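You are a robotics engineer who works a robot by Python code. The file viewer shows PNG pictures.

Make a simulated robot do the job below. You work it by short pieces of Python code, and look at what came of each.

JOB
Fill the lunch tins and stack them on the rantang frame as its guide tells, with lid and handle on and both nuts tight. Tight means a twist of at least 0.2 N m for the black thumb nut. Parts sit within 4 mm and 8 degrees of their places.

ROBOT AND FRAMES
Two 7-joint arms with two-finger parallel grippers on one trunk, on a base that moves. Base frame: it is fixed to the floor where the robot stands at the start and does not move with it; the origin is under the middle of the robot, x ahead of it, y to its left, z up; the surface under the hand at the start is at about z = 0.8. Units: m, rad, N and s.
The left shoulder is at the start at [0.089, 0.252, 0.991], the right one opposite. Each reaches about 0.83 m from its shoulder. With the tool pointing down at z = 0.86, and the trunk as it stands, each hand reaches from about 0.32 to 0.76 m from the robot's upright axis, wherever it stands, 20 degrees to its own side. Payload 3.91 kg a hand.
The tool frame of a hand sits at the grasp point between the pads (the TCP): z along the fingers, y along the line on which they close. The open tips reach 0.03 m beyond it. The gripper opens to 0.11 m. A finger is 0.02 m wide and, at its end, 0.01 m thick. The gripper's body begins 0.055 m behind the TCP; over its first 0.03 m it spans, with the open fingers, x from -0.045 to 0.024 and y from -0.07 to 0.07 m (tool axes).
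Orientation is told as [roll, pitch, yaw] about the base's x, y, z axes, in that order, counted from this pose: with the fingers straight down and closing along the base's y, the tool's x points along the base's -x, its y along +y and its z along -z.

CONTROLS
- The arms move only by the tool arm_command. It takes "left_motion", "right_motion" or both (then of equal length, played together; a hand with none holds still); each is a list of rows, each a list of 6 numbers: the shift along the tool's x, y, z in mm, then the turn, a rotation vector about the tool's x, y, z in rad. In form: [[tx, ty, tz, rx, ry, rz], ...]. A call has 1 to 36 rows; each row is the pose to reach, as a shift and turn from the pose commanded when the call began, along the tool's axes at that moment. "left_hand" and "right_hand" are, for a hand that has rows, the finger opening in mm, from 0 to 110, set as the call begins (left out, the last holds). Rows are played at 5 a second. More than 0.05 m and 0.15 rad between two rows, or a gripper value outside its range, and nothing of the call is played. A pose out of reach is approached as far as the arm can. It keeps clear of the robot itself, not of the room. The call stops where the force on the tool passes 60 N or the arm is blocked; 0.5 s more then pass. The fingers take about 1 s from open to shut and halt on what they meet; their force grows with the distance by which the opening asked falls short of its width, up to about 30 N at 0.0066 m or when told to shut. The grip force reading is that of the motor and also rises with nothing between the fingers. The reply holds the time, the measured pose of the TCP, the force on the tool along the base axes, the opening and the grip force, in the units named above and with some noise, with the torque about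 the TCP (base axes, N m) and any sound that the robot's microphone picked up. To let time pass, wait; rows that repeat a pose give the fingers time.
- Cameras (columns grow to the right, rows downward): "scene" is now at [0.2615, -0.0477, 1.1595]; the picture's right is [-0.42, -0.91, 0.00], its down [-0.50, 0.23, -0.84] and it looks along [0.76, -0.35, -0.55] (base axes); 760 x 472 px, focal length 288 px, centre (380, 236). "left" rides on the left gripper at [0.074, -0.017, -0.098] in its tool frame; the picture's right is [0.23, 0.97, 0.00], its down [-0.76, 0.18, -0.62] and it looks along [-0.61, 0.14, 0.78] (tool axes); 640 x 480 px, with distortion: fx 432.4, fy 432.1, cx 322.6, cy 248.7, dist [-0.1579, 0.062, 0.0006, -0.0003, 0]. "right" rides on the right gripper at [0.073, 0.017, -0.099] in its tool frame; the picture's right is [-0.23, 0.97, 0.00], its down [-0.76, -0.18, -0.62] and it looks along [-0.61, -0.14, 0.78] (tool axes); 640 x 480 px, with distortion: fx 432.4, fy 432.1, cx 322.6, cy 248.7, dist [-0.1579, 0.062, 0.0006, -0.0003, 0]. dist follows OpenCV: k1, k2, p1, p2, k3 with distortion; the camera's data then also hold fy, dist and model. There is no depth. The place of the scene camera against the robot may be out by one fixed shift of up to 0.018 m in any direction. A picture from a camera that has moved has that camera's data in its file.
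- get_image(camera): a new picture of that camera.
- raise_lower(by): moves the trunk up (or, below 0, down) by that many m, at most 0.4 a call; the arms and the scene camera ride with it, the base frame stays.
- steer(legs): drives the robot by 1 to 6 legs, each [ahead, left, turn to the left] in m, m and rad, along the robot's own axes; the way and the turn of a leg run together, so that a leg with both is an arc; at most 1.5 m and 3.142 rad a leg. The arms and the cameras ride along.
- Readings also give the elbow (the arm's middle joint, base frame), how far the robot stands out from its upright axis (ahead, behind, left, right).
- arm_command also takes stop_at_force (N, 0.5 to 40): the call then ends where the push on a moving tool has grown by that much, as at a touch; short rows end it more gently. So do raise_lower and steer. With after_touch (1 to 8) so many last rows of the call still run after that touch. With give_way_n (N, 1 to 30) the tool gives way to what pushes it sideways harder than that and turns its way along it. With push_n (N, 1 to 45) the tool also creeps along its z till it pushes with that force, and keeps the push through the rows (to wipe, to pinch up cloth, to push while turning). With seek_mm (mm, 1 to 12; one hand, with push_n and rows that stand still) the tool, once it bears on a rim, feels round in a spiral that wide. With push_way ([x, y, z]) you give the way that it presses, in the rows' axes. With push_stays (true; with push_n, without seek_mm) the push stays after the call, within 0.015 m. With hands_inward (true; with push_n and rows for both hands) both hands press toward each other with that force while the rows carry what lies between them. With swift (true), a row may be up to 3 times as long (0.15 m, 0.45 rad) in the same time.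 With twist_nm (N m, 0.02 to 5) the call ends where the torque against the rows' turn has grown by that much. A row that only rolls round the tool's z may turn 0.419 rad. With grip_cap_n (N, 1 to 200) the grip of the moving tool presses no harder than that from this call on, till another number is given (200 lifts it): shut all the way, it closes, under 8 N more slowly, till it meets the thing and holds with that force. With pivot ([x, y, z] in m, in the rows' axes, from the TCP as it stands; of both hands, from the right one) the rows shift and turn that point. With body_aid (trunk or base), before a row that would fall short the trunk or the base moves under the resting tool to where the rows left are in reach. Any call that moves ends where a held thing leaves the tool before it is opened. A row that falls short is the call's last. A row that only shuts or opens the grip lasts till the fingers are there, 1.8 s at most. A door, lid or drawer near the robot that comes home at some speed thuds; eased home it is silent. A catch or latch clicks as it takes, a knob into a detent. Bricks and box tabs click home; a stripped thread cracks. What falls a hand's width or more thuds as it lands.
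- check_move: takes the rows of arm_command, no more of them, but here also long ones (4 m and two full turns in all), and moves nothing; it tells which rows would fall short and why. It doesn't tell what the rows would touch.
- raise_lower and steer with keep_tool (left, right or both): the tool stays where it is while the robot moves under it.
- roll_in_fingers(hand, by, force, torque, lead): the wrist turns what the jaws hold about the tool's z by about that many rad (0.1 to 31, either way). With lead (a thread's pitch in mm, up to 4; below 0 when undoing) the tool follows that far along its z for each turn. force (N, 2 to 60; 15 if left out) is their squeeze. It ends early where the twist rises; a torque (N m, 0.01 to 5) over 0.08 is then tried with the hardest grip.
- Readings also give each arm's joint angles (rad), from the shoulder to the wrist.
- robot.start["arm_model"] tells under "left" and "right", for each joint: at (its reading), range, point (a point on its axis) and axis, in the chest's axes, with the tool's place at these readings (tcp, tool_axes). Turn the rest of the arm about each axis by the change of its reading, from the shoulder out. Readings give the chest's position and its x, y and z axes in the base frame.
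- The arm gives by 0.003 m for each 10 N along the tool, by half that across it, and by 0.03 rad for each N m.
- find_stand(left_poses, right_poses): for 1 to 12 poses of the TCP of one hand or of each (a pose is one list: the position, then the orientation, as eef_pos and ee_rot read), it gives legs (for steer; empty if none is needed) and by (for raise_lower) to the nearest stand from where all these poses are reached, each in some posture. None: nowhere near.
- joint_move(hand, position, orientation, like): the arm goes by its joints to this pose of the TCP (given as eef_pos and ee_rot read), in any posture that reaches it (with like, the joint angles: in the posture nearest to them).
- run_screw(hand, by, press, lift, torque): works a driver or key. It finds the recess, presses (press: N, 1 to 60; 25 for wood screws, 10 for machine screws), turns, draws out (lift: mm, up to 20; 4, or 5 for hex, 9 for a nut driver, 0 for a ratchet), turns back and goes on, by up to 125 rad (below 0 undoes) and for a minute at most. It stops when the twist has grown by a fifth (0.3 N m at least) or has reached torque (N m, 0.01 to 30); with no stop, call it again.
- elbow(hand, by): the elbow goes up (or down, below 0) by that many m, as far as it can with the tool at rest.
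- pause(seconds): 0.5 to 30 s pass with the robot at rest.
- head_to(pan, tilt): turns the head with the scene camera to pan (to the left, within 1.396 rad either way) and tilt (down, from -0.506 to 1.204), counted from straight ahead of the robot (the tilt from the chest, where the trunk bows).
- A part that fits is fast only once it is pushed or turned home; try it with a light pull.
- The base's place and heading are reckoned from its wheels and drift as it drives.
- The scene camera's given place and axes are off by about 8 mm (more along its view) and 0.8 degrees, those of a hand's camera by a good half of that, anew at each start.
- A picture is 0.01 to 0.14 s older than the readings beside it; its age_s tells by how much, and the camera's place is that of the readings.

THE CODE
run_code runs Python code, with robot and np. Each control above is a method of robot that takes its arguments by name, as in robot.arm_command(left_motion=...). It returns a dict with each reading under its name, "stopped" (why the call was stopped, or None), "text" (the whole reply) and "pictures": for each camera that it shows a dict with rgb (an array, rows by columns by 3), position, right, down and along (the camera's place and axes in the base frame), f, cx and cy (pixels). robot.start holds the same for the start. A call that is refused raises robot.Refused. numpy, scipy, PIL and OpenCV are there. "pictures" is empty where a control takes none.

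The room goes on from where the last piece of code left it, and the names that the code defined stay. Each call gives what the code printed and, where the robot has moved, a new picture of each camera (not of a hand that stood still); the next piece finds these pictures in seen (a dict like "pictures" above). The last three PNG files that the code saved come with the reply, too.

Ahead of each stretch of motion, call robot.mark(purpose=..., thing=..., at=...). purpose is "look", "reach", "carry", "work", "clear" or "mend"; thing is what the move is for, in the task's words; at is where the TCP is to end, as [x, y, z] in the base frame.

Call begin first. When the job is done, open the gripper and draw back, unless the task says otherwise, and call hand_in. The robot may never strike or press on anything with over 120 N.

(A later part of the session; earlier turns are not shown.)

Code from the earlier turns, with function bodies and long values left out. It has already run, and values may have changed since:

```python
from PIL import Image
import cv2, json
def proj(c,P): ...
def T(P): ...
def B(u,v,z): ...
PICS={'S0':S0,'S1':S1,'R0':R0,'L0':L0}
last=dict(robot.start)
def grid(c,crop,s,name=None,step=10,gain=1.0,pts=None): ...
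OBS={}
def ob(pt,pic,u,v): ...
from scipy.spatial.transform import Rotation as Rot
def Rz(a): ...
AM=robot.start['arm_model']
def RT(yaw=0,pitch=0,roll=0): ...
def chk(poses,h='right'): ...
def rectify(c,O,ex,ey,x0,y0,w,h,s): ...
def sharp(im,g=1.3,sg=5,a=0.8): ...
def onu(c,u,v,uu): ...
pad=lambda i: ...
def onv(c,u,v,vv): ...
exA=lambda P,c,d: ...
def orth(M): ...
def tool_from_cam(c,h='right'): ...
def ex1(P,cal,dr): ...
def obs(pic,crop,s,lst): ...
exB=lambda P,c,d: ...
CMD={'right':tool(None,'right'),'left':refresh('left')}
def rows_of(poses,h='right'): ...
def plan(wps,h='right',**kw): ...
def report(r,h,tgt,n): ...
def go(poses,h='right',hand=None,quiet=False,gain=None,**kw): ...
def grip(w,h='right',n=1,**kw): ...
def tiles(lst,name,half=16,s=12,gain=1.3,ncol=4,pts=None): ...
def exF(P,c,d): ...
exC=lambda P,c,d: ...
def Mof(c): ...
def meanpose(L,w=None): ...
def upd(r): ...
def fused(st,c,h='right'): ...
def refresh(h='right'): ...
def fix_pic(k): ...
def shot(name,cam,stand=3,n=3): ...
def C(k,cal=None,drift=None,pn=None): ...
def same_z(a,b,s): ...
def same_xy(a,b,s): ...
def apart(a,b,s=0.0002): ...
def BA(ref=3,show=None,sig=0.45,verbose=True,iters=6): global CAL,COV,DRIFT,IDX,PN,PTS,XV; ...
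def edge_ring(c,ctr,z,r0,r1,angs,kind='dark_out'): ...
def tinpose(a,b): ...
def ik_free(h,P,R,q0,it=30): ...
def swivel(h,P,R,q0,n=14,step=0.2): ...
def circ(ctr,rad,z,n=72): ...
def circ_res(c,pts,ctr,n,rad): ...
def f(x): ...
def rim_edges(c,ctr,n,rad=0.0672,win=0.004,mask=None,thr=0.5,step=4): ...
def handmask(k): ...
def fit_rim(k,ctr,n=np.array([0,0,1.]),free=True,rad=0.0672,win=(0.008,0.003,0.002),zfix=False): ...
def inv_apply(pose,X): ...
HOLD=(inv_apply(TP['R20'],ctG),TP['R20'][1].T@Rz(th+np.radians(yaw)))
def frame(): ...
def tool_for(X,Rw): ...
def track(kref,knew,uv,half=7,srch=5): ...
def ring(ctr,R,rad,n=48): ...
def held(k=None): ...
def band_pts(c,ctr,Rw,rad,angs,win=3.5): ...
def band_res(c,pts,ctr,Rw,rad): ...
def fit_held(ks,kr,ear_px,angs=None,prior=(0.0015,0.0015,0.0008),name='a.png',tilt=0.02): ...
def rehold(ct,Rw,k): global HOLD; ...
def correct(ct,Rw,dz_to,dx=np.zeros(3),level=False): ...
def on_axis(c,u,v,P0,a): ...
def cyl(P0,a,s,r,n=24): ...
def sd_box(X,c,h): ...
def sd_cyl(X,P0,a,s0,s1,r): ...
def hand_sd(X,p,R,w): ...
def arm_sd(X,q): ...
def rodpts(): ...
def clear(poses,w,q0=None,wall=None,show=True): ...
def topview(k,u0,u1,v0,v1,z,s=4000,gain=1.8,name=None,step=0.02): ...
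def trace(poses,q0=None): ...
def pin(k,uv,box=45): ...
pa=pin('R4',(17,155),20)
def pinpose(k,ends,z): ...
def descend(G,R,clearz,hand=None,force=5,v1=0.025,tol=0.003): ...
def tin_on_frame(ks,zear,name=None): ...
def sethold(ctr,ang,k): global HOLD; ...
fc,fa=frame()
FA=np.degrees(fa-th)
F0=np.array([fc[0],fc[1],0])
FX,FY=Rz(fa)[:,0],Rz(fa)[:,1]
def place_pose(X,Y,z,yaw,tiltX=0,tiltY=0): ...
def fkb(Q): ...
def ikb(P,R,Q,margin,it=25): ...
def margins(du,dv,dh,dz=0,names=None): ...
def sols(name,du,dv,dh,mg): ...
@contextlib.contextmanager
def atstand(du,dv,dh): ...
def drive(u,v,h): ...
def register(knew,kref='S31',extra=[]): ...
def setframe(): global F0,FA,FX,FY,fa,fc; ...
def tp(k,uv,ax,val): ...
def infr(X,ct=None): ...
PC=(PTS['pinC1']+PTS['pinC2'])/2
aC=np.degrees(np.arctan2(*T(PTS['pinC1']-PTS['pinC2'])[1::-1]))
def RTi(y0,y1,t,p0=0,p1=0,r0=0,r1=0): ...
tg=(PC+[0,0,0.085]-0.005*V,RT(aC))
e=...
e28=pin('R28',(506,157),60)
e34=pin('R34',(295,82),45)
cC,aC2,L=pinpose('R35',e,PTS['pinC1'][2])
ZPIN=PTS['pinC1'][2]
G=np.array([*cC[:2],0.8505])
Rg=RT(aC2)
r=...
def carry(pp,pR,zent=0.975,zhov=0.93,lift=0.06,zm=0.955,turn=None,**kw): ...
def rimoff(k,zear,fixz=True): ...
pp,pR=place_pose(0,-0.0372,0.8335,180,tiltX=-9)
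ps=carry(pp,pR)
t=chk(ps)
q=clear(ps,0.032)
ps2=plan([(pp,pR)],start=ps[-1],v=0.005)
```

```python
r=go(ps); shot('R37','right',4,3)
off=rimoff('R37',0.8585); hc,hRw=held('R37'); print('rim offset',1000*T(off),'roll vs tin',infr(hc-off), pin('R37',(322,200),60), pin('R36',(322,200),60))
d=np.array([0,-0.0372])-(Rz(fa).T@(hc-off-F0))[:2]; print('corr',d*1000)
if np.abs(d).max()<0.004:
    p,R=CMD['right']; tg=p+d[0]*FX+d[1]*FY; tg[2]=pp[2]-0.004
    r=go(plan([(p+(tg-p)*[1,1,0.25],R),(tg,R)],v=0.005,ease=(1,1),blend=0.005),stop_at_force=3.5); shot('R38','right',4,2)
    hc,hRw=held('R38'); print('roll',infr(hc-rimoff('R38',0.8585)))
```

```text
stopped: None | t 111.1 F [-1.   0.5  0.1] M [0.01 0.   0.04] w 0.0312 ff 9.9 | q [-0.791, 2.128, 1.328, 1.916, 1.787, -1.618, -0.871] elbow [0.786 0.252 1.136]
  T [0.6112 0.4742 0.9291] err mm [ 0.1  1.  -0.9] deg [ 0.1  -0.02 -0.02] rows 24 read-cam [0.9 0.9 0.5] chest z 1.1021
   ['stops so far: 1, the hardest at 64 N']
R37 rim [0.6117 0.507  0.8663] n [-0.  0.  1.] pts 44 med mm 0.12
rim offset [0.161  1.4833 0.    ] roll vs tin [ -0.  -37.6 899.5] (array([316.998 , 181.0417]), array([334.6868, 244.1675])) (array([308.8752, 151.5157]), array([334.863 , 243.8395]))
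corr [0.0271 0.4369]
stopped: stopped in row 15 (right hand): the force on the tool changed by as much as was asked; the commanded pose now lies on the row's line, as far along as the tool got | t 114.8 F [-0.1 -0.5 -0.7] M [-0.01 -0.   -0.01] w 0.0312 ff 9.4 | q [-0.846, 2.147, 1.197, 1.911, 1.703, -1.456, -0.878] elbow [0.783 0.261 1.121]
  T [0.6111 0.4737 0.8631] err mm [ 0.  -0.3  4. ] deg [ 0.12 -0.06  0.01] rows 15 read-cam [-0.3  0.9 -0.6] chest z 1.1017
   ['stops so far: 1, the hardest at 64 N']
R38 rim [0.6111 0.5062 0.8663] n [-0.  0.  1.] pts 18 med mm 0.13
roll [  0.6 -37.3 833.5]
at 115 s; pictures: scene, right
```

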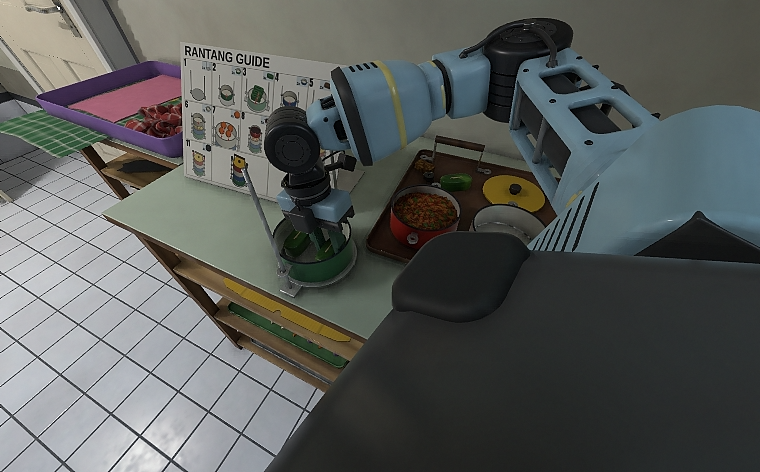

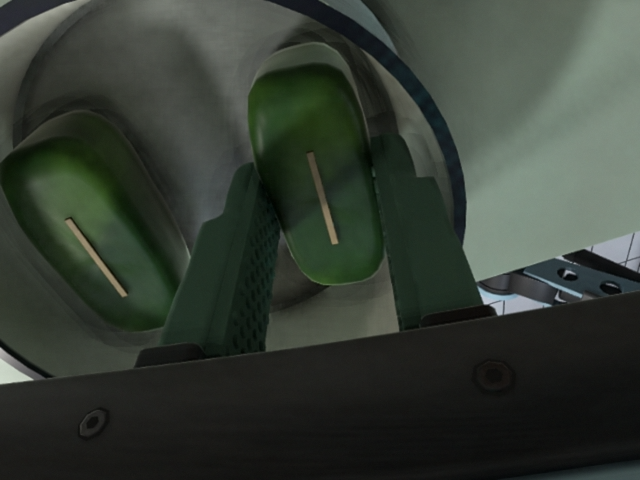

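```python
robot.mark(purpose="clear", thing="green roll", at=[*(CMD['right'][0]+[0,0,0.1])])
r=grip(36.3)
p,R=CMD['right']
ps=plan([(p+[0,0,0.10],R)],v=0.025,ease=(0.2,0.35)); clear(ps,0.036)
r=go(ps); shot('R39','right',4,3)
off=rimoff('R39',0.8585)
def rollin(k,Y,off,z=0.8475):
    uv=proj(C(k),F0+off+Y*FY+[0,0,z])[0]; e=pin(k,uv,42); X,a,L=pinpose(k,e,z); print('roll at',infr(X-off),'angle',round((a-FA+90)%180-90,1),'pin',round(L,4))
rollin('R39',0.037,off); rollin('R39',-0.037,off)
cA,aA,L=pinpose('R4',pa,ZPIN); print(T(cA),aA,L)
robot.mark(purpose="reach", thing="green roll", at=[*(cA+[0,0,0.014])])
tg=(cA+[0,0,0.09],RT(aA+90))
ps=plan([(B(0.62,0.39,0.975),RT(176,0,5)),(B(0.76,0.32,0.965),RT(115)),(B(0.90,0.32,0.945),RT(45)),tg],blend=0.03)
t=chk(ps); print(len(ps),t); clear(ps,0.088)
```

```text
stopped: None | t 115.5 F [ 0.  -0.1  0.1] M [-0.01  0.    0.  ] w 0.0362 ff 0.1 | q [-0.846, 2.145, 1.197, 1.915, 1.703, -1.456, -0.874] elbow [0.783 0.261 1.121]
  T [0.6108 0.4731 0.8633] err mm [-0.4 -0.9  0.7] deg [ 0.11 -0.04 -0.03] rows 1 read-cam [ 0.1 -0.3  0.6] chest z 1.1018
   ['stops so far: 1, the hardest at 64 N']
{'body': 58.7, 'finger': 70.7, 'flange': 46.2, 'camera': 9.1, 'bracket': 19.9, 'wrist': 22.6, 'neck': 16.5, 'bulb': 17.5} q [-0.68  2.14  1.28  1.9   1.86 -1.65 -0.89] elbow [0.782 0.247 1.156] joint margin 0.31 ik err 0.0001
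stopped: None | t 117.4 F [0.6 0.5 0.6] M [-0.02  0.04 -0.01] w 0.0362 ff 0.1 | q [-0.684, 2.136, 1.288, 1.906, 1.857, -1.649, -0.88] elbow [0.783 0.246 1.159]
  T [0.6111 0.4723 0.9636] err mm [ 0.  -1.7  1. ] deg [ 0.18 -0.01 -0.04] rows 7 read-cam [ 0.1  0.  -0.6] chest z 1.1052
   ['stops so far: 1, the hardest at 64 N']
R39 rim [0.6125 0.5032 0.8663] n [-0.  0.  1.] pts 55 med mm 0.18
roll at [  1.4  36.3 847.5] angle 1.8 pin 0.0323
roll at [ -0.1 -35.5 847.5] angle -4.5 pin 0.0323
[0.9412 0.323  0.8354] -55.56222260072141 0.03386487111901457
24 every row is in reach
{'body': 53.2, 'finger': 65.2, 'flange': 50.6, 'camera': 30.3, 'bracket': 41.0, 'wrist': 68.2, 'neck': 72.3, 'bulb': 66.3} q [-0.59  1.47  1.23  1.53  1.52 -1.68  0.65] elbow [0.816 0.043 1.083] joint margin 0.18 ik err 0.0002
at 117 s; pictures: scene, right
```

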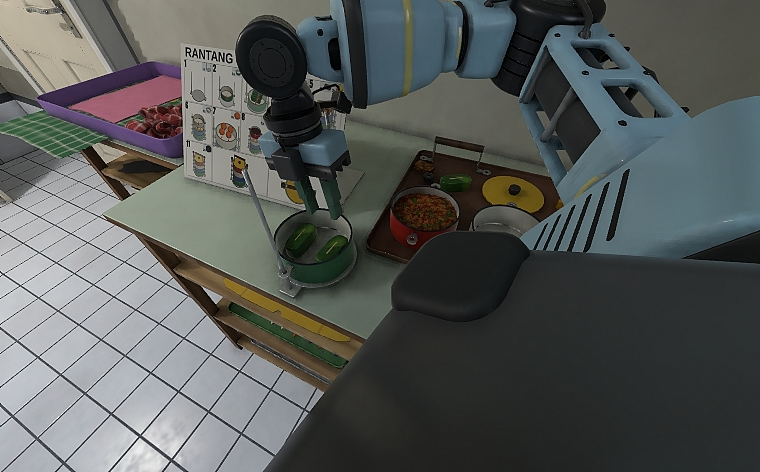

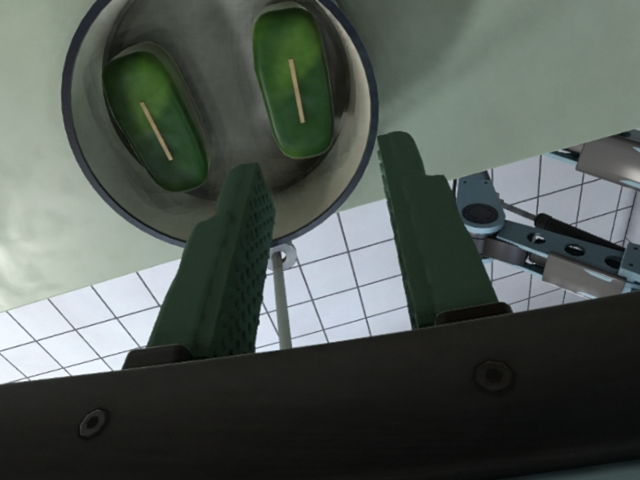

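```python
shot('S39','scene',4,4); register('S39')
tin_on_frame('S39',0.8585); tin_on_frame('S34',0.8585)
for n in ['Rf_top','Rf_foot','Rb_top']:
    uv=track('S31','S39',OBS[n]['S31'],half=4)
    print(n,None if uv is None else (uv-proj(C('S39'),PTS[n])[0]).round(2),(np.array(OBS[n]['S31'])-proj(C('S31'),PTS[n])[0]).round(2))
ct,n,pts=fit_rim('R39',np.array([fc[0],fc[1],0.8663]),free=False,win=(0.004,0.002),zfix=False)
grid(PICS['R39'],(40,0,400,330),3,'a.png',gain=2.2,step=20,pts=list(pts)+list(proj(C('R39'),[np.array([*PTS['Rf_top'][:2],z]) for z in [0.8585,0.88,0.9]])))
grid(PICS['S39'],(265,205,365,300),10,'b.png',gain=1.8);
```

```text
S39 registered on 18 pn [0.7 0.3 0.2 0.6 1.4 0. ] med px 0.09
tin centre [0.6106 0.5038 0.8573] vs rods [-1.  -1.8] 75
tin centre [0.6104 0.5067 0.8574] vs rods [-1.2  1.2] 80
Rf_top None [0.2 0.1]
Rf_foot [0.27 0.06] [-0.18  0.05]
Rb_top None [0.1  0.41]
R39 rim [0.6121 0.5033 0.8656] n [ 0. -0.  1.] pts 56 med mm 0.08
at 117 s; pictures: a.png, b.png
```

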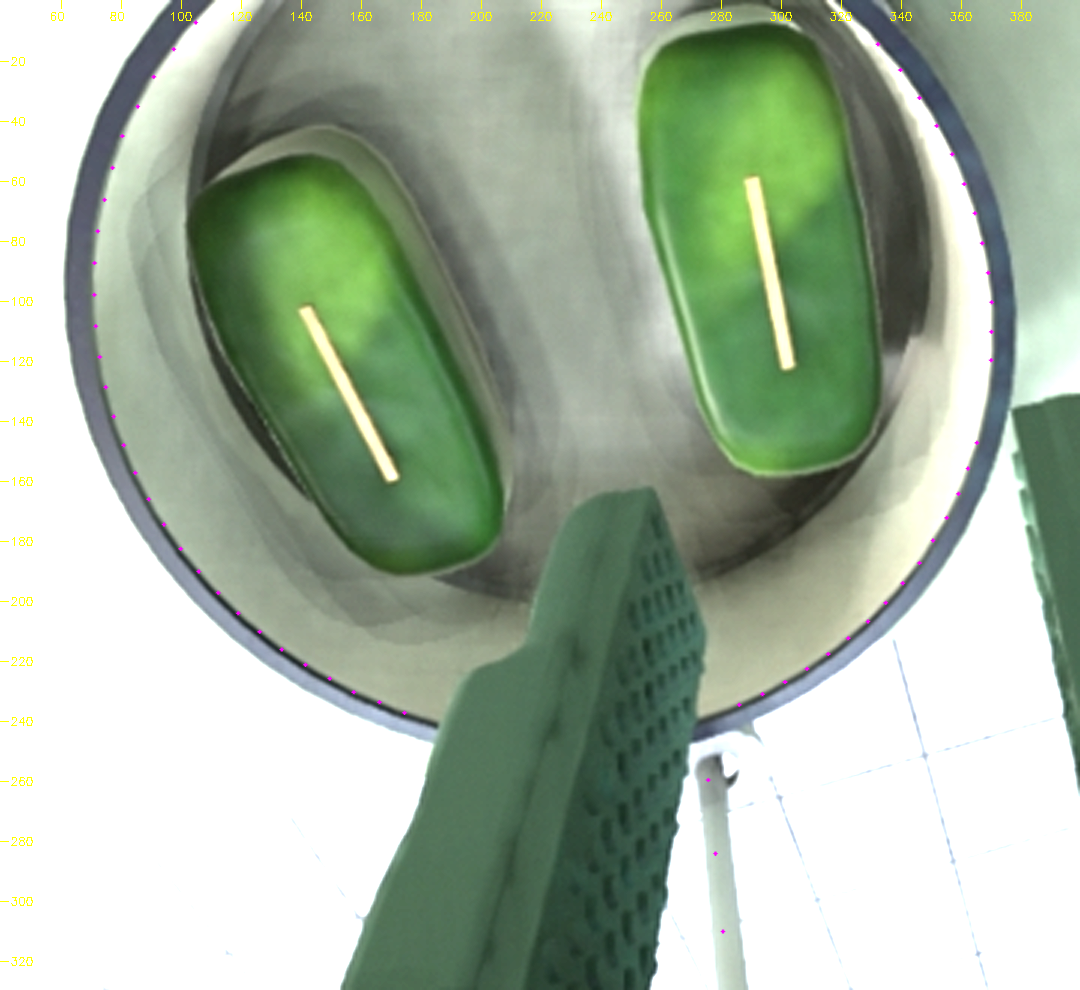

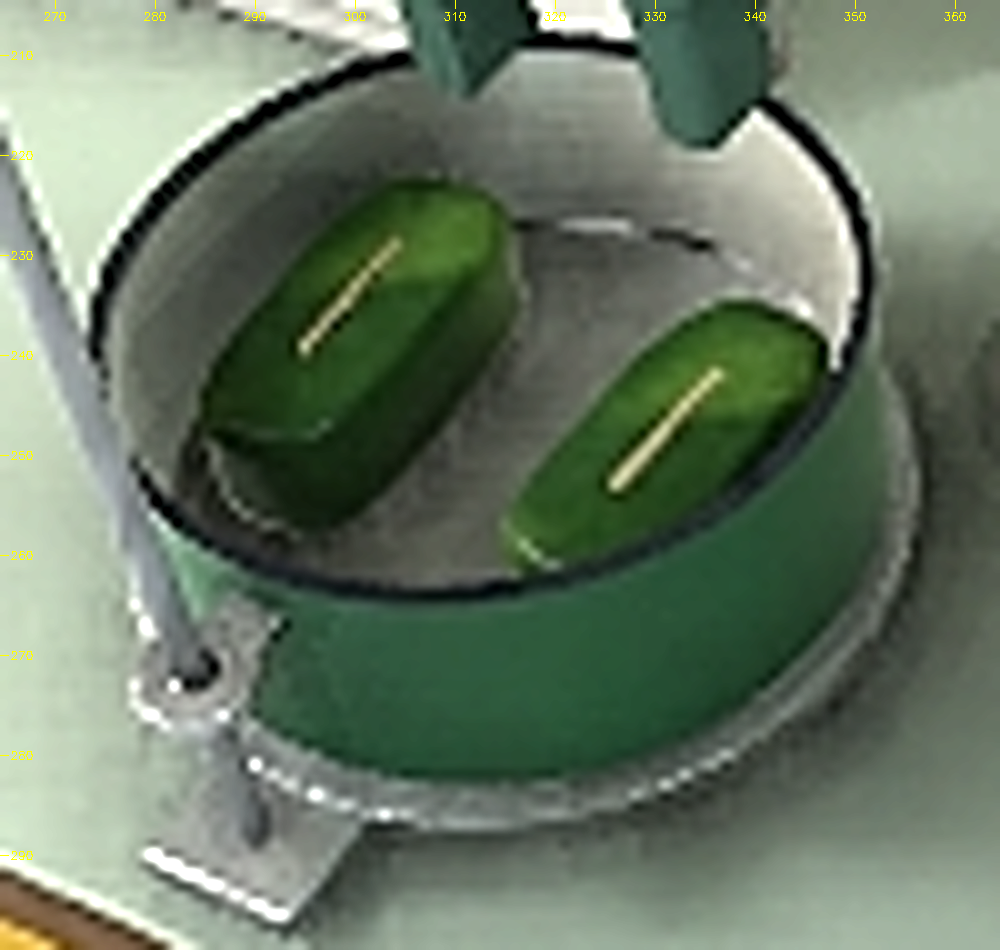

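```python
r=go(ps,hand=88); shot('R40','right',4,3)
uv=proj(C('R40'),cA)[0]; e=pin('R40',uv,55); cA,aA,L=pinpose('R40',e,ZPIN); print(uv,e,T(cA),aA,L)
```

```text
stopped: None | t 122.7 F [0.1 0.  0.7] M [0.03 0.03 0.  ] w 0.0881 ff 0.0 | q [-0.538, 1.464, 1.203, 1.529, 1.517, -1.705, 0.642] elbow [0.817 0.043 1.079]
  T [0.941  0.3226 0.9265] err mm [-0.2 -0.4  1.1] deg [-0.07  0.2   0.24] rows 24 read-cam [-0.2 -0.5 -1. ] chest z 1.1012
   ['stops so far: 1, the hardest at 64 N']
[324.0893 107.8895] (array([360.8824,  99.6365]), array([288.4863, 115.995 ])) [0.9411 0.323  0.8354] -55.24693027226897 0.0325124147878652
at 123 s; pictures: scene, right
```

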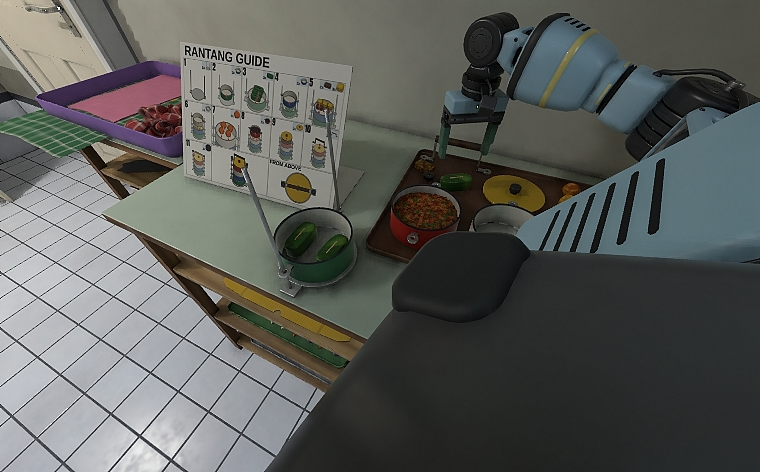

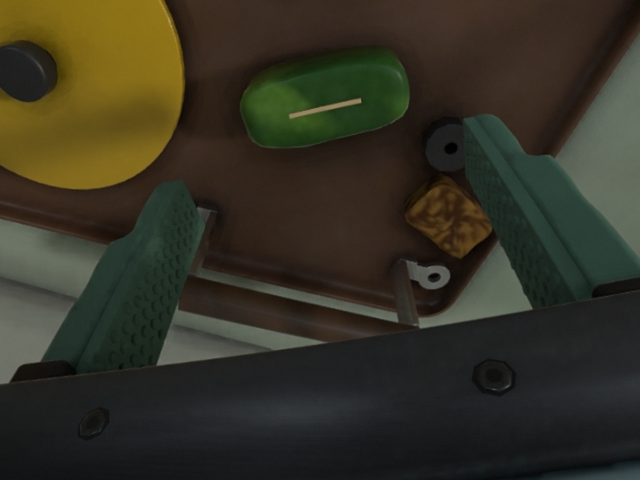

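```python
G=np.array([*cA[:2],0.847]); Rg=RT(aA+90)
r=descend(G,Rg,0.03)
if r and not r['stopped']:
    r=grip(0,grip_cap_n=12); shot('R41','right',4,2)
    e=pin('R41',proj(C('R41'),cA)[0],70); cH,aH,L=pinpose('R41',e,ZPIN); print(e,T(cH),aH,L); sethold(cH-[0,0,0.016],aA+((aH-aA+90)%180-90),'R41')
    pp,pR=place_pose(0,-0.001,0.831,-1.3); print(T(pR[:,0]))
    ps=carry(pp,pR,zhov=0.925); t=chk(ps); print(len(ps),t); q=clear(ps,0.075)
    ps2=plan([(pp,pR)],start=ps[-1],v=0.005); clear(ps2,0.08,q,wall=0.869);
```

```text
stopped: None | t 125.7 F [-0.2  1.   0.7] M [-0.03 -0.01  0.01] w 0.0881 ff 0.0 | q [-0.604, 1.463, 1.025, 1.527, 1.525, -1.456, 0.648] elbow [0.813 0.042 1.075]
  T [0.9403 0.323  0.8471] err mm [-0.9  0.   0.1] deg [ 0.1  -0.29 -0.02] rows 6 read-cam [-0.2  0.5  0.7] chest z 1.1012
   ['stops so far: 1, the hardest at 64 N']
stopped: None | t 127.1 F [-0.3  0.1  0.1] M [0.   0.01 0.  ] w 0.071 ff 9.9 | q [-0.604, 1.463, 1.025, 1.529, 1.525, -1.456, 0.648] elbow [0.813 0.042 1.075]
  T [0.9401 0.3231 0.847 ] err mm [-0.8  0.   0. ] deg [ 0.07 -0.18  0.02] rows 1 read-cam [-0.1  0.4  0.7] chest z 1.1012
   ['stops so far: 1, the hardest at 64 N']
(array([376.8585, 199.8109]), array([271.7013, 220.0914])) [0.9409 0.3237 0.8354] -55.30501607345451 0.031128795319513496
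in hand [-0.9  0.  27.7]
[-0.0219 -0.9997 -0.005 ]
17 every row is in reach
{'body': 25.9, 'finger': 28.6, 'flange': 46.0, 'camera': 77.6, 'bracket': 72.9, 'wrist': 44.2, 'neck': 43.3, 'bulb': 39.7} q [-0.67  2.15  1.17  1.92  1.73 -1.42  0.72] elbow [0.783 0.249 1.155] joint margin 0.21 ik err 0.0001
{'body': 26.0, 'finger': 26.1, 'flange': 46.0, 'camera': 77.6, 'bracket': 72.9, 'wrist': 22.9, 'neck': 16.6, 'bulb': 16.7, 'wall_body': 46.7, 'wall_finger': 11.5} q [-0.78  2.16  1.11  1.91  1.62 -1.29  0.74] elbow [0.783 0.259 1.131] joint margin 0.37 ik err 0.0
at 127 s; pictures: scene, right
```

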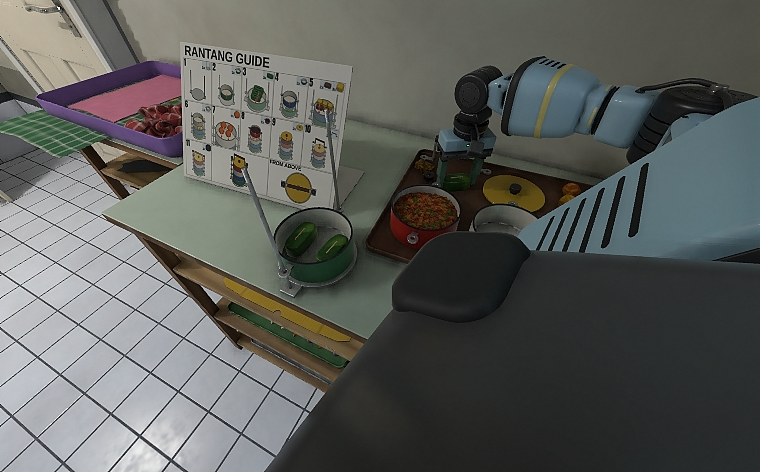

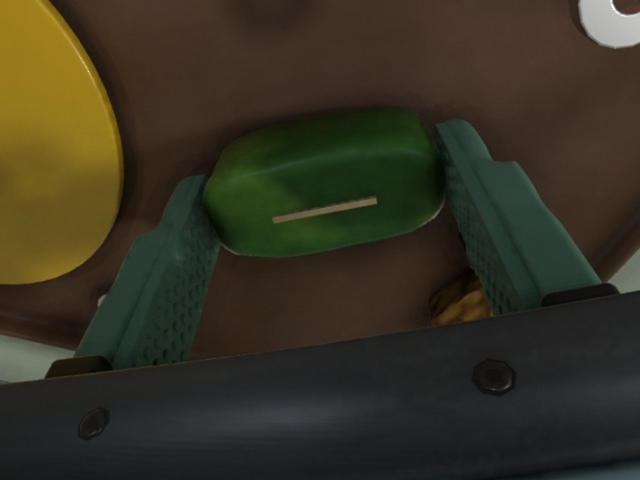

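```python
robot.mark(purpose="carry", thing="green roll", at=[*pp])
r=go(ps); shot('R42','right',4,3)
off=rimoff('R42',0.8585); hc,hRw=held('R42'); print('rim offset',1000*T(off),'roll vs tin',infr(hc-off),np.degrees(np.arctan2(hRw[1,0],hRw[0,0])-fa))
print(pin('R42',(325,210),70))
grid(PICS['R42'],(80,0,600,360),2.5,'a.png',gain=2,step=20,pts=proj(C('R42'),[F0+off+Y*FY+X*FX+[0,0,0.8475] for Y,X in [(0.0363,-0.0148),(0.0363,0.0176),(-0.0355,-0.016),(-0.0355,0.016)]]));
```

```text
stopped: None | t 131.0 F [ 0.1  0.4 -0.9] M [ 0.03 -0.02 -0.02] w 0.0702 ff 11.3 | q [-0.707, 2.14, 1.222, 1.92, 1.71, -1.447, 0.719] elbow [0.784 0.252 1.149]
  T [0.6108 0.5041 0.9249] err mm [-0.8  0.7 -0.1] deg [-0.01 -0.09  0.06] rows 17 read-cam [-0.1  0.4  0.1] chest z 1.1014
   ['stops so far: 1, the hardest at 64 N']
R42 rim [0.6114 0.5039 0.8663] n [0. 0. 1.] pts 45 med mm 0.09
rim offset [-0.1702 -1.5668  0.    ] roll vs tin [ -0.6   1.2 897.2] -1.241277829502936
(array([376.7164, 200.0762]), array([272.5171, 220.1363]))
at 131 s; pictures: scene, right, a.png
```

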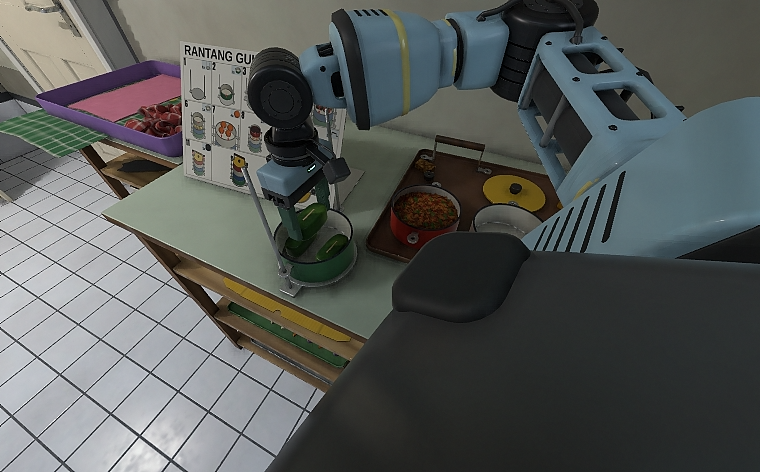

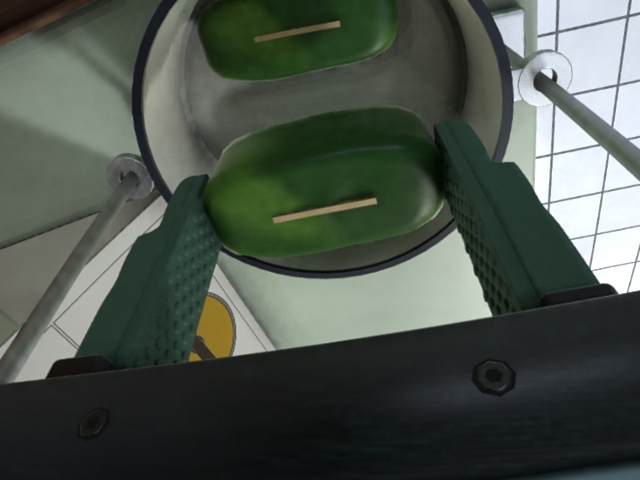

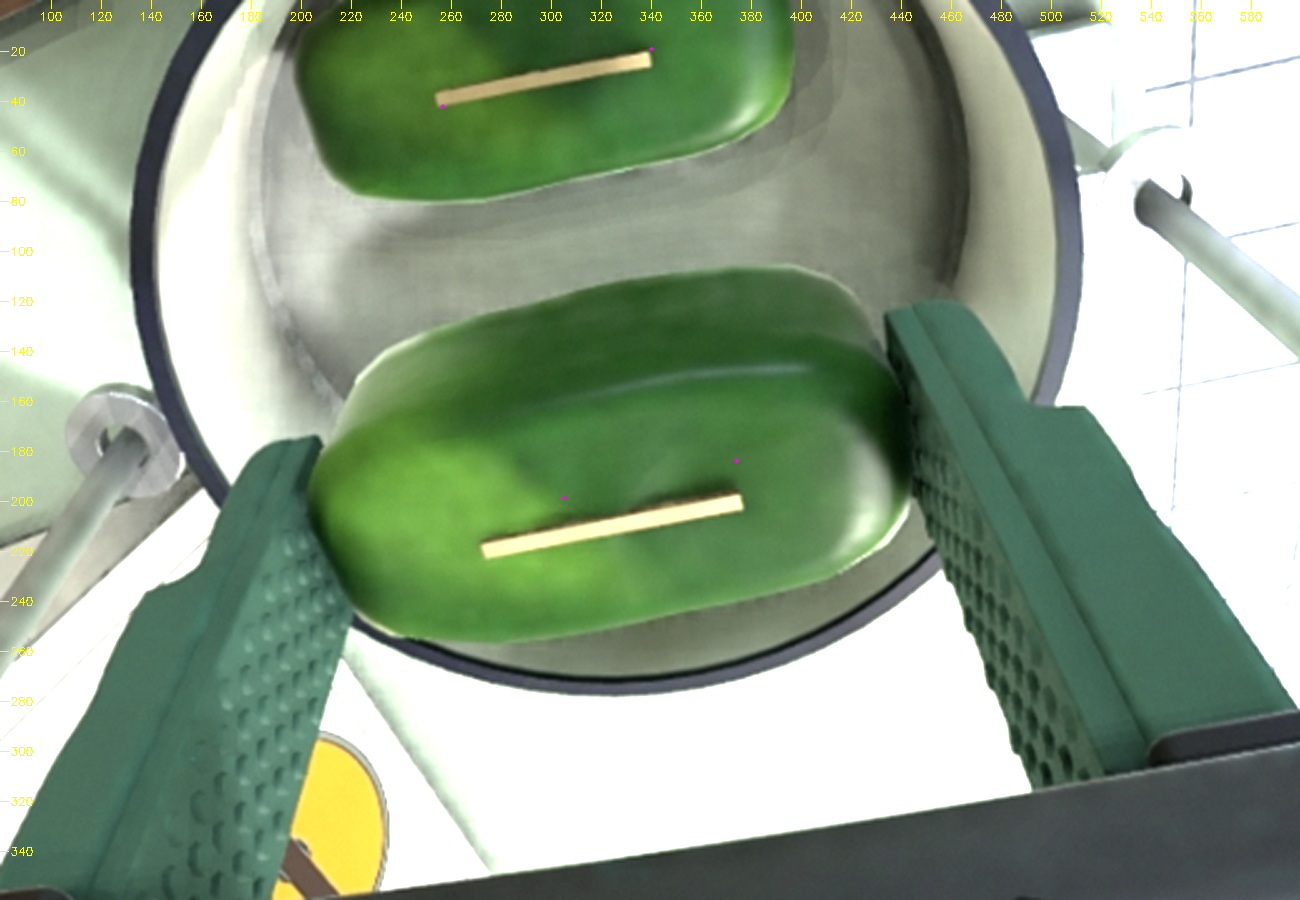

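```python
p,R=CMD['right']; tg=p+0.0006*FX-0.0004*FY; tg[2]=pp[2]-0.005
r=go(plan([(p+(tg-p)*[1,1,0.25],R),(tg,R)],v=0.005,ease=(1,1),blend=0.005),stop_at_force=3.5); shot('R43','right',4,2)
hc,hRw=held('R43'); print('roll',infr(hc-off),pin('R43',(325,210),70))
```

```text
stopped: stopped in row 15 (right hand): the force on the tool changed by as much as was asked; the commanded pose now lies on the row's line, as far along as the tool got | t 134.6 F [ 0.2 -0.7  1.4] M [-0.02  0.01  0.01] w 0.0702 ff 10.5 | q [-0.833, 2.149, 1.173, 1.911, 1.6, -1.323, 0.733] elbow [0.784 0.259 1.122]
  T [0.6121 0.5038 0.8589] err mm [0.2 0.5 5.2] deg [-0.05 -0.05  0.05] rows 15 read-cam [ 0.7  0.1 -0.7] chest z 1.1023
   ['stops so far: 1, the hardest at 64 N']
roll [  0.7   0.9 831.2] (array([376.7274, 200.1353]), array([272.3369, 220.1991]))
at 135 s; pictures: scene, right
```

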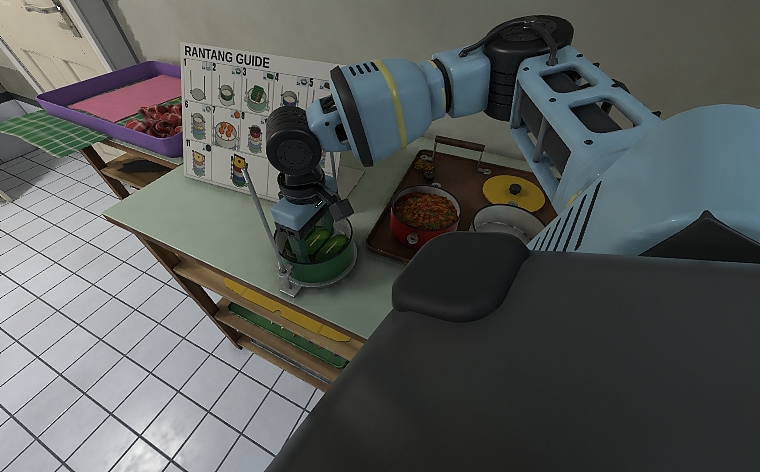

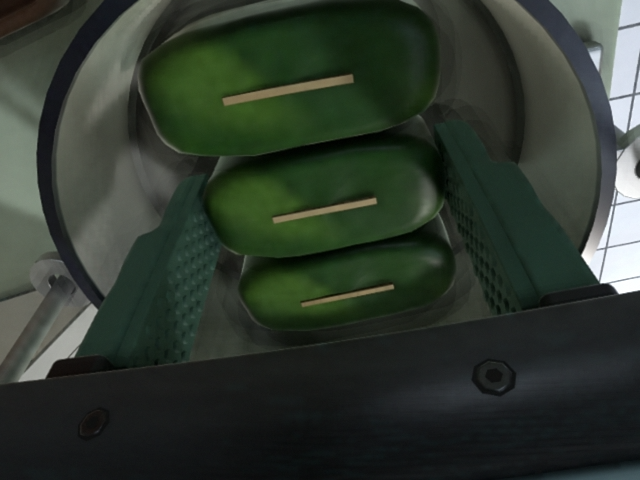

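```python
off=rimoff('R43',0.8585)
for uv in [(288,90),(325,210),(347,295)]:
    e=pin('R43',uv,80); X,a,L=pinpose('R43',e,0.8472); print(np.round(e,1).tolist(),'vs tin',infr(X-off),'vs frame',infr(X),round((a-FA+90)%180-90,1),round(L,4))
```

```text
R43 rim [0.6116 0.5039 0.8663] n [ 0. -0.  1.] pts 30 med mm 0.18
[[353.9, 77.2], [221.6, 101.4]] vs tin [  0.3 -35.6 847.2] vs frame [  0.3 -37.2 847.2] -4.4 0.0328
[[376.7, 200.1], [272.3, 220.2]] vs tin [  0.5   1.  847.2] vs frame [  0.5  -0.6 847.2] -1.2 0.0309
[[393.7, 286.1], [301.4, 304.6]] vs tin [  1.6  36.7 847.2] vs frame [  1.6  35.1 847.2] 1.7 0.0323
at 135 s; pictures: none, as the robot has not moved
```

```python
robot.mark(purpose="clear", thing="green roll", at=[*(CMD['right'][0]+[0,0,0.1])])
r=grip(78)
p,R=CMD['right']
ctr,yaw=tinpose('blue_ear','blue_ear2'); Rg=RT(yaw); G=ctr-0.0685*Rg[:,1]; G[2]=0.861; print(T(G),yaw)
ps=plan([(p+[0,0,0.085],R),(B(0.625,0.39,0.96),RT(85)),(B(0.79,0.24,0.96),RT(50)),(B(0.84,0.04,0.945),RT(12)),(G+[0,0,0.06],Rg)],blend=0.025,ease=(0.2,0.2))
t=chk(ps); print(len(ps),t); clear(ps,0.078); print(trace(ps)[::3].round(2))
```

```text
stopped: None | t 135.3 F [-0.1  0.7 -0.1] M [ 0.   -0.03  0.  ] w 0.0803 ff 0.0 | q [-0.833, 2.149, 1.173, 1.911, 1.6, -1.323, 0.733] elbow [0.784 0.259 1.122]
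  T [0.6121 0.5038 0.8587] err mm [0.3 0.5 0.2] deg [-0.06 -0.05  0.05] rows 1 read-cam [ 0.6  0.  -0.7] chest z 1.1023
   ['stops so far: 1, the hardest at 64 N']
[ 0.808  -0.0544  0.861 ] 3.7196249308313796
22 every row is in reach
{'body': 25.1, 'finger': 26.0, 'flange': 45.8, 'camera': 77.9, 'bracket': 73.2, 'wrist': 22.6, 'neck': 17.6, 'bulb': 19.1} q [-0.71  0.32  1.74  2.15  1.44 -1.97  0.59] elbow [ 0.565 -0.205  0.996] joint margin 0.02 ik err 0.0001
[[-0.82  2.14  1.18  1.92  1.61 -1.34  0.73]
 [-0.69  2.12  1.24  1.94  1.72 -1.48  0.72]
 [-0.56  1.78  1.25  2.29  1.74 -1.62  0.85]
 [-0.49  1.37  1.3   2.32  1.68 -1.84  0.84]
 [-0.54  1.05  1.47  2.24  1.59 -1.99  0.78]
 [-0.69  0.73  1.66  2.21  1.55 -1.98  0.77]
 [-0.71  0.45  1.72  2.15  1.47 -1.98  0.67]
 [-0.71  0.32  1.74  2.15  1.44 -1.97  0.59]]
at 135 s; pictures: scene, right
```

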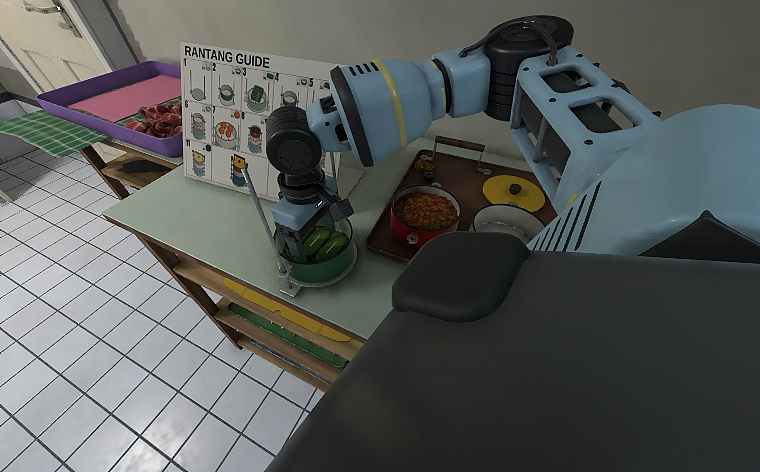

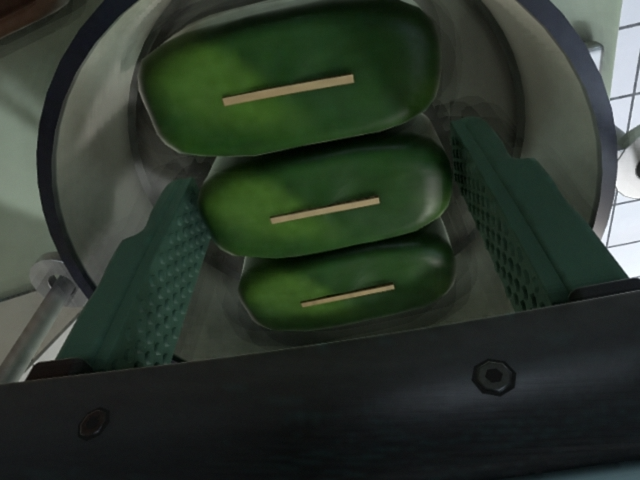

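```python
robot.mark(purpose="reach", thing="blue tin", at=[*G])
r=go(ps); shot('R44','right',4,3)
ct,n,pts=fit_rim('R44',np.array([*ctr[:2],0.8628]),free=False,win=(0.004,0.002),zfix=True); print(1000*T(ct-ctr))
```

```text
stopped: None | t 140.2 F [ 0.6 -0.7 -0.4] M [-0.02 -0.01  0.03] w 0.078 ff 0.1 | q [-0.845, 0.293, 1.7, 2.15, 1.513, -1.824, 0.611] elbow [ 0.555 -0.22   1.039]
  T [ 0.8075 -0.0544  0.922 ] err mm [-0.6 -0.   1. ] deg [ 0.24 -0.16 -0.21] rows 22 read-cam [0.2 0.3 0.1] chest z 1.1021
   ['stops so far: 1, the hardest at 64 N']
R44 rim [0.8023 0.014  0.8628] n [0. 0. 1.] pts 34 med mm 0.1
[-1.3167  0.042   7.844 ]
at 140 s; pictures: scene, right
```

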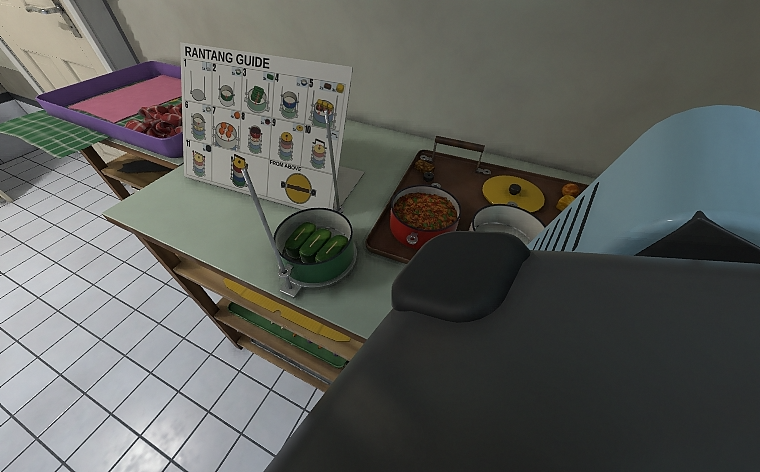

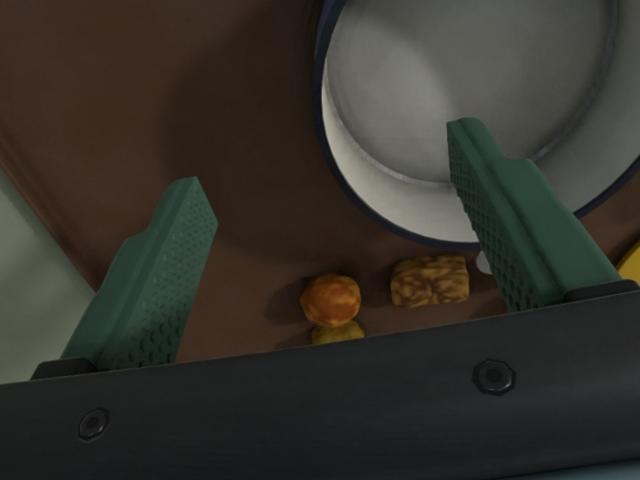

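```python
ctr=np.array([*(0.7*ct[:2]+0.3*ctr[:2]),0.855]); G=ctr-0.0672*Rg[:,1]; G[2]=0.861
r=descend(G,Rg,0.043,hand=30)
if r and not r['stopped']:
    shot('R45','right',4,2)
    r=grip(0,grip_cap_n=200); shot('R46','right',4,2)
    sethold(ctr,yaw,'R46'); HOLD=(np.array([HOLD[0][0],0.0672,HOLD[0][2]]),HOLD[1])
    setframe(); hp,hR=tool_for(fc+[0,0,0.012],Rz(fa)); print(T(hp))
    p,R=CMD['right']
    ps=plan([(p+[0,0,0.085],R),(B(0.84,0.06,1.02),R),(B(0.77,0.27,1.115),hR),(np.array([hp[0],hp[1],1.128]),hR),(hp,hR)],blend=0.03,v=0.04,ease=(0.3,0.18))
    t=chk(ps); print(len(ps),t); clear(ps,0.005); print(trace(ps)[::3].round(2))
```

```text
stopped: None | t 144.2 F [-1.   0.4 -0.9] M [-0.01 -0.   -0.04] w 0.0305 ff 0.2 | q [-0.78, 0.264, 1.525, 2.149, 1.367, -1.731, 0.588] elbow [ 0.547 -0.213  1.008]
  T [ 0.8073 -0.0532  0.8625] err mm [ 0.3 -0.1  1.5] deg [-0.28  0.02 -0.16] rows 8 read-cam [-0.6 -0.6 -0.1] chest z 1.1021
   ['stops so far: 1, the hardest at 64 N']
stopped: None | t 144.9 F [ 0.5 -0.3  0.4] M [ 0.07  0.04 -0.07] w 0.0049 ff 29.5 | q [-0.78, 0.264, 1.525, 2.147, 1.368, -1.731, 0.588] elbow [ 0.547 -0.212  1.007]
  T [ 0.8075 -0.0533  0.8625] err mm [ 0.4 -0.2  0.9] deg [-0.05  0.02 -0.19] rows 1 read-cam [-0.6 -0.5 -0.1] chest z 1.1021
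   ['stops so far: 1, the hardest at 64 N']
in hand [ 0.7 67.5  7.3]
frame [0.6116 0.5055 1.0573] -0.02974533903398191
[0.612  0.4383 1.0768]
22 right hand would fall short: row 11, 12, 13, 14, 15, 16, 17, 18, 19, 20, 21, 22 (row 11: joint 1, 6 at its end (1 is at the shoulder); short by 0.019 m and 0.0 rad; another posture of the arm reaches the last pose; with body_aid the robot looks for a place from which the rows are in reach)
{'body': 94.0, 'finger': 89.3, 'flange': 136.4, 'camera': 111.9, 'bracket': 129.6, 'wrist': 181.2, 'neck': 190.6, 'bulb': 198.8} q [ 0.13  2.24  0.65  2.    2.19 -1.46  2.13] elbow [0.753 0.165 1.285] joint margin 0.02 ik err 0.0001
[[-0.79  0.27  1.56  2.15  1.4  -1.75  0.59]
 [-0.9   0.39  1.8   2.15  1.62 -1.88  0.72]
 [-1.02  0.71  1.97  2.1   1.77 -1.94  1.03]
 [-1.13  1.    2.19  2.13  1.92 -1.99  1.45]
 [-1.13  1.33  2.32  2.11  1.96 -1.99  1.81]
 [ 0.43  1.94  0.59  2.02  2.13 -1.81  2.04]
 [ 0.18  2.25  0.68  1.93  2.25 -1.55  2.09]
 [ 0.13  2.24  0.65  2.    2.19 -1.46  2.13]]
at 145 s; pictures: scene, right
```

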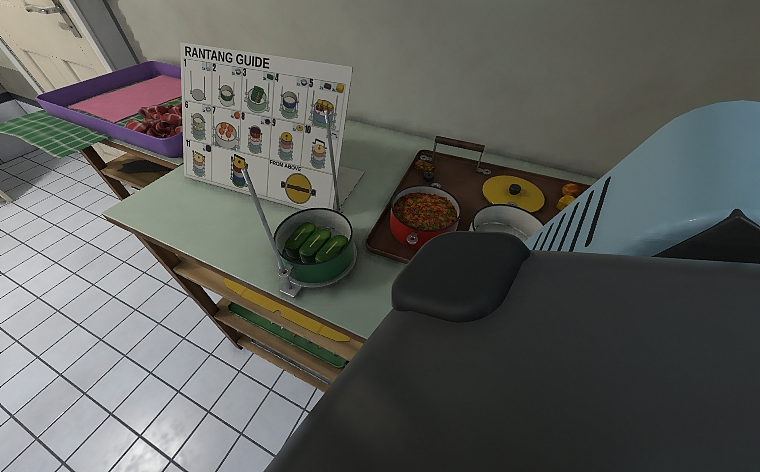

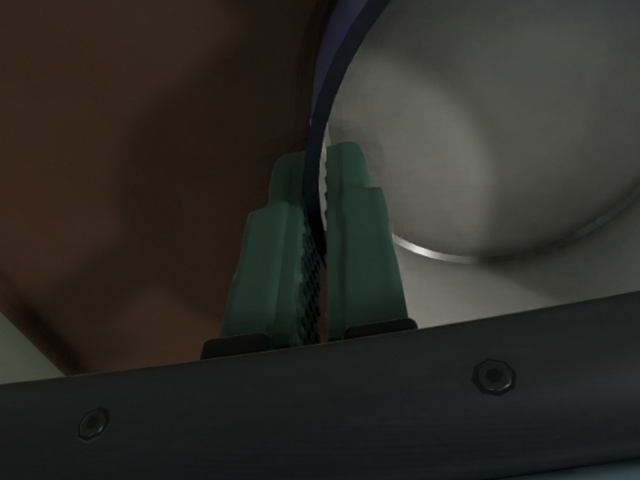

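```python
import inspect
print(AM['right']['range'])
print(last['text'] if 'text' in last else last)
Image.fromarray(cv2.resize(robot.get_image(camera='scene')['pictures']['scene']['rgb'],None,fx=1.6,fy=1.6,interpolation=cv2.INTER_CUBIC)).save('a.png')
Image.fromarray(PICS['R46']['rgb']).save('b.png')
```

```text
[[-1.15192, 2.96706], [-0.40143, 2.56563], [-2.56563, 2.56563], [0.03491, 2.51327], [-2.86234, 2.86234], [-2.00713, 2.00713], [-3.00197, 3.00197]]
time: 144.9
left_eef_pos: [0.463, 0.4767, 1.1976]
left_ee_rot: [0.001, 0.001, 0.961]
left_force: [-0.6, -0.3, -0.1]
left_mean force: [-0.06, -0.21, -0.05]
left_ft_torque: [0.01, 0.02, 0.01]
left_grip_width: 0.1101
left_finger_force: 0.1
left_joint angles: [2.578, 0.278, -1.415, 1.145, 1.902, -2.007, 0.979]
left_elbow: [0.1891, 0.4523, 1.2478]
right_eef_pos: [0.7113, -0.3848, 0.8624]
right_ee_rot: [-0.003, 0.0, -0.368]
right_force: [0.3, -0.5, 0.4]
right_mean force: [0.36, 0.35, 0.03]
right_ft_torque: [0.08, 0.01, -0.07]
right_grip_width: 0.0049
right_finger_force: 29.5
right_joint angles: [-0.78, 0.264, 1.525, 2.147, 1.368, -1.731, 0.588]
right_elbow: [0.4087, -0.4206, 1.0072]
right joints allow a turn about the tool's z of: [2.443, -3.491]
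trunk travel left (down, up): [-0.356, 0.158]
robot x, y, heading: [0.2381, -0.0226, 0.96]
stands out: [0.589, 0.307, 0.388, 0.647]
chest position: [0.2706, 0.0226, 1.1021]
chest axes: [[0.4951, 0.7077, -0.504], [-0.8193, 0.5733, 0.0001], [0.289, 0.4129, 0.8637]]
head pan, tilt: [-0.932, 0.822]
stops so far: 1, the hardest at 64 N
at 145 s; pictures: a.png, b.png
```

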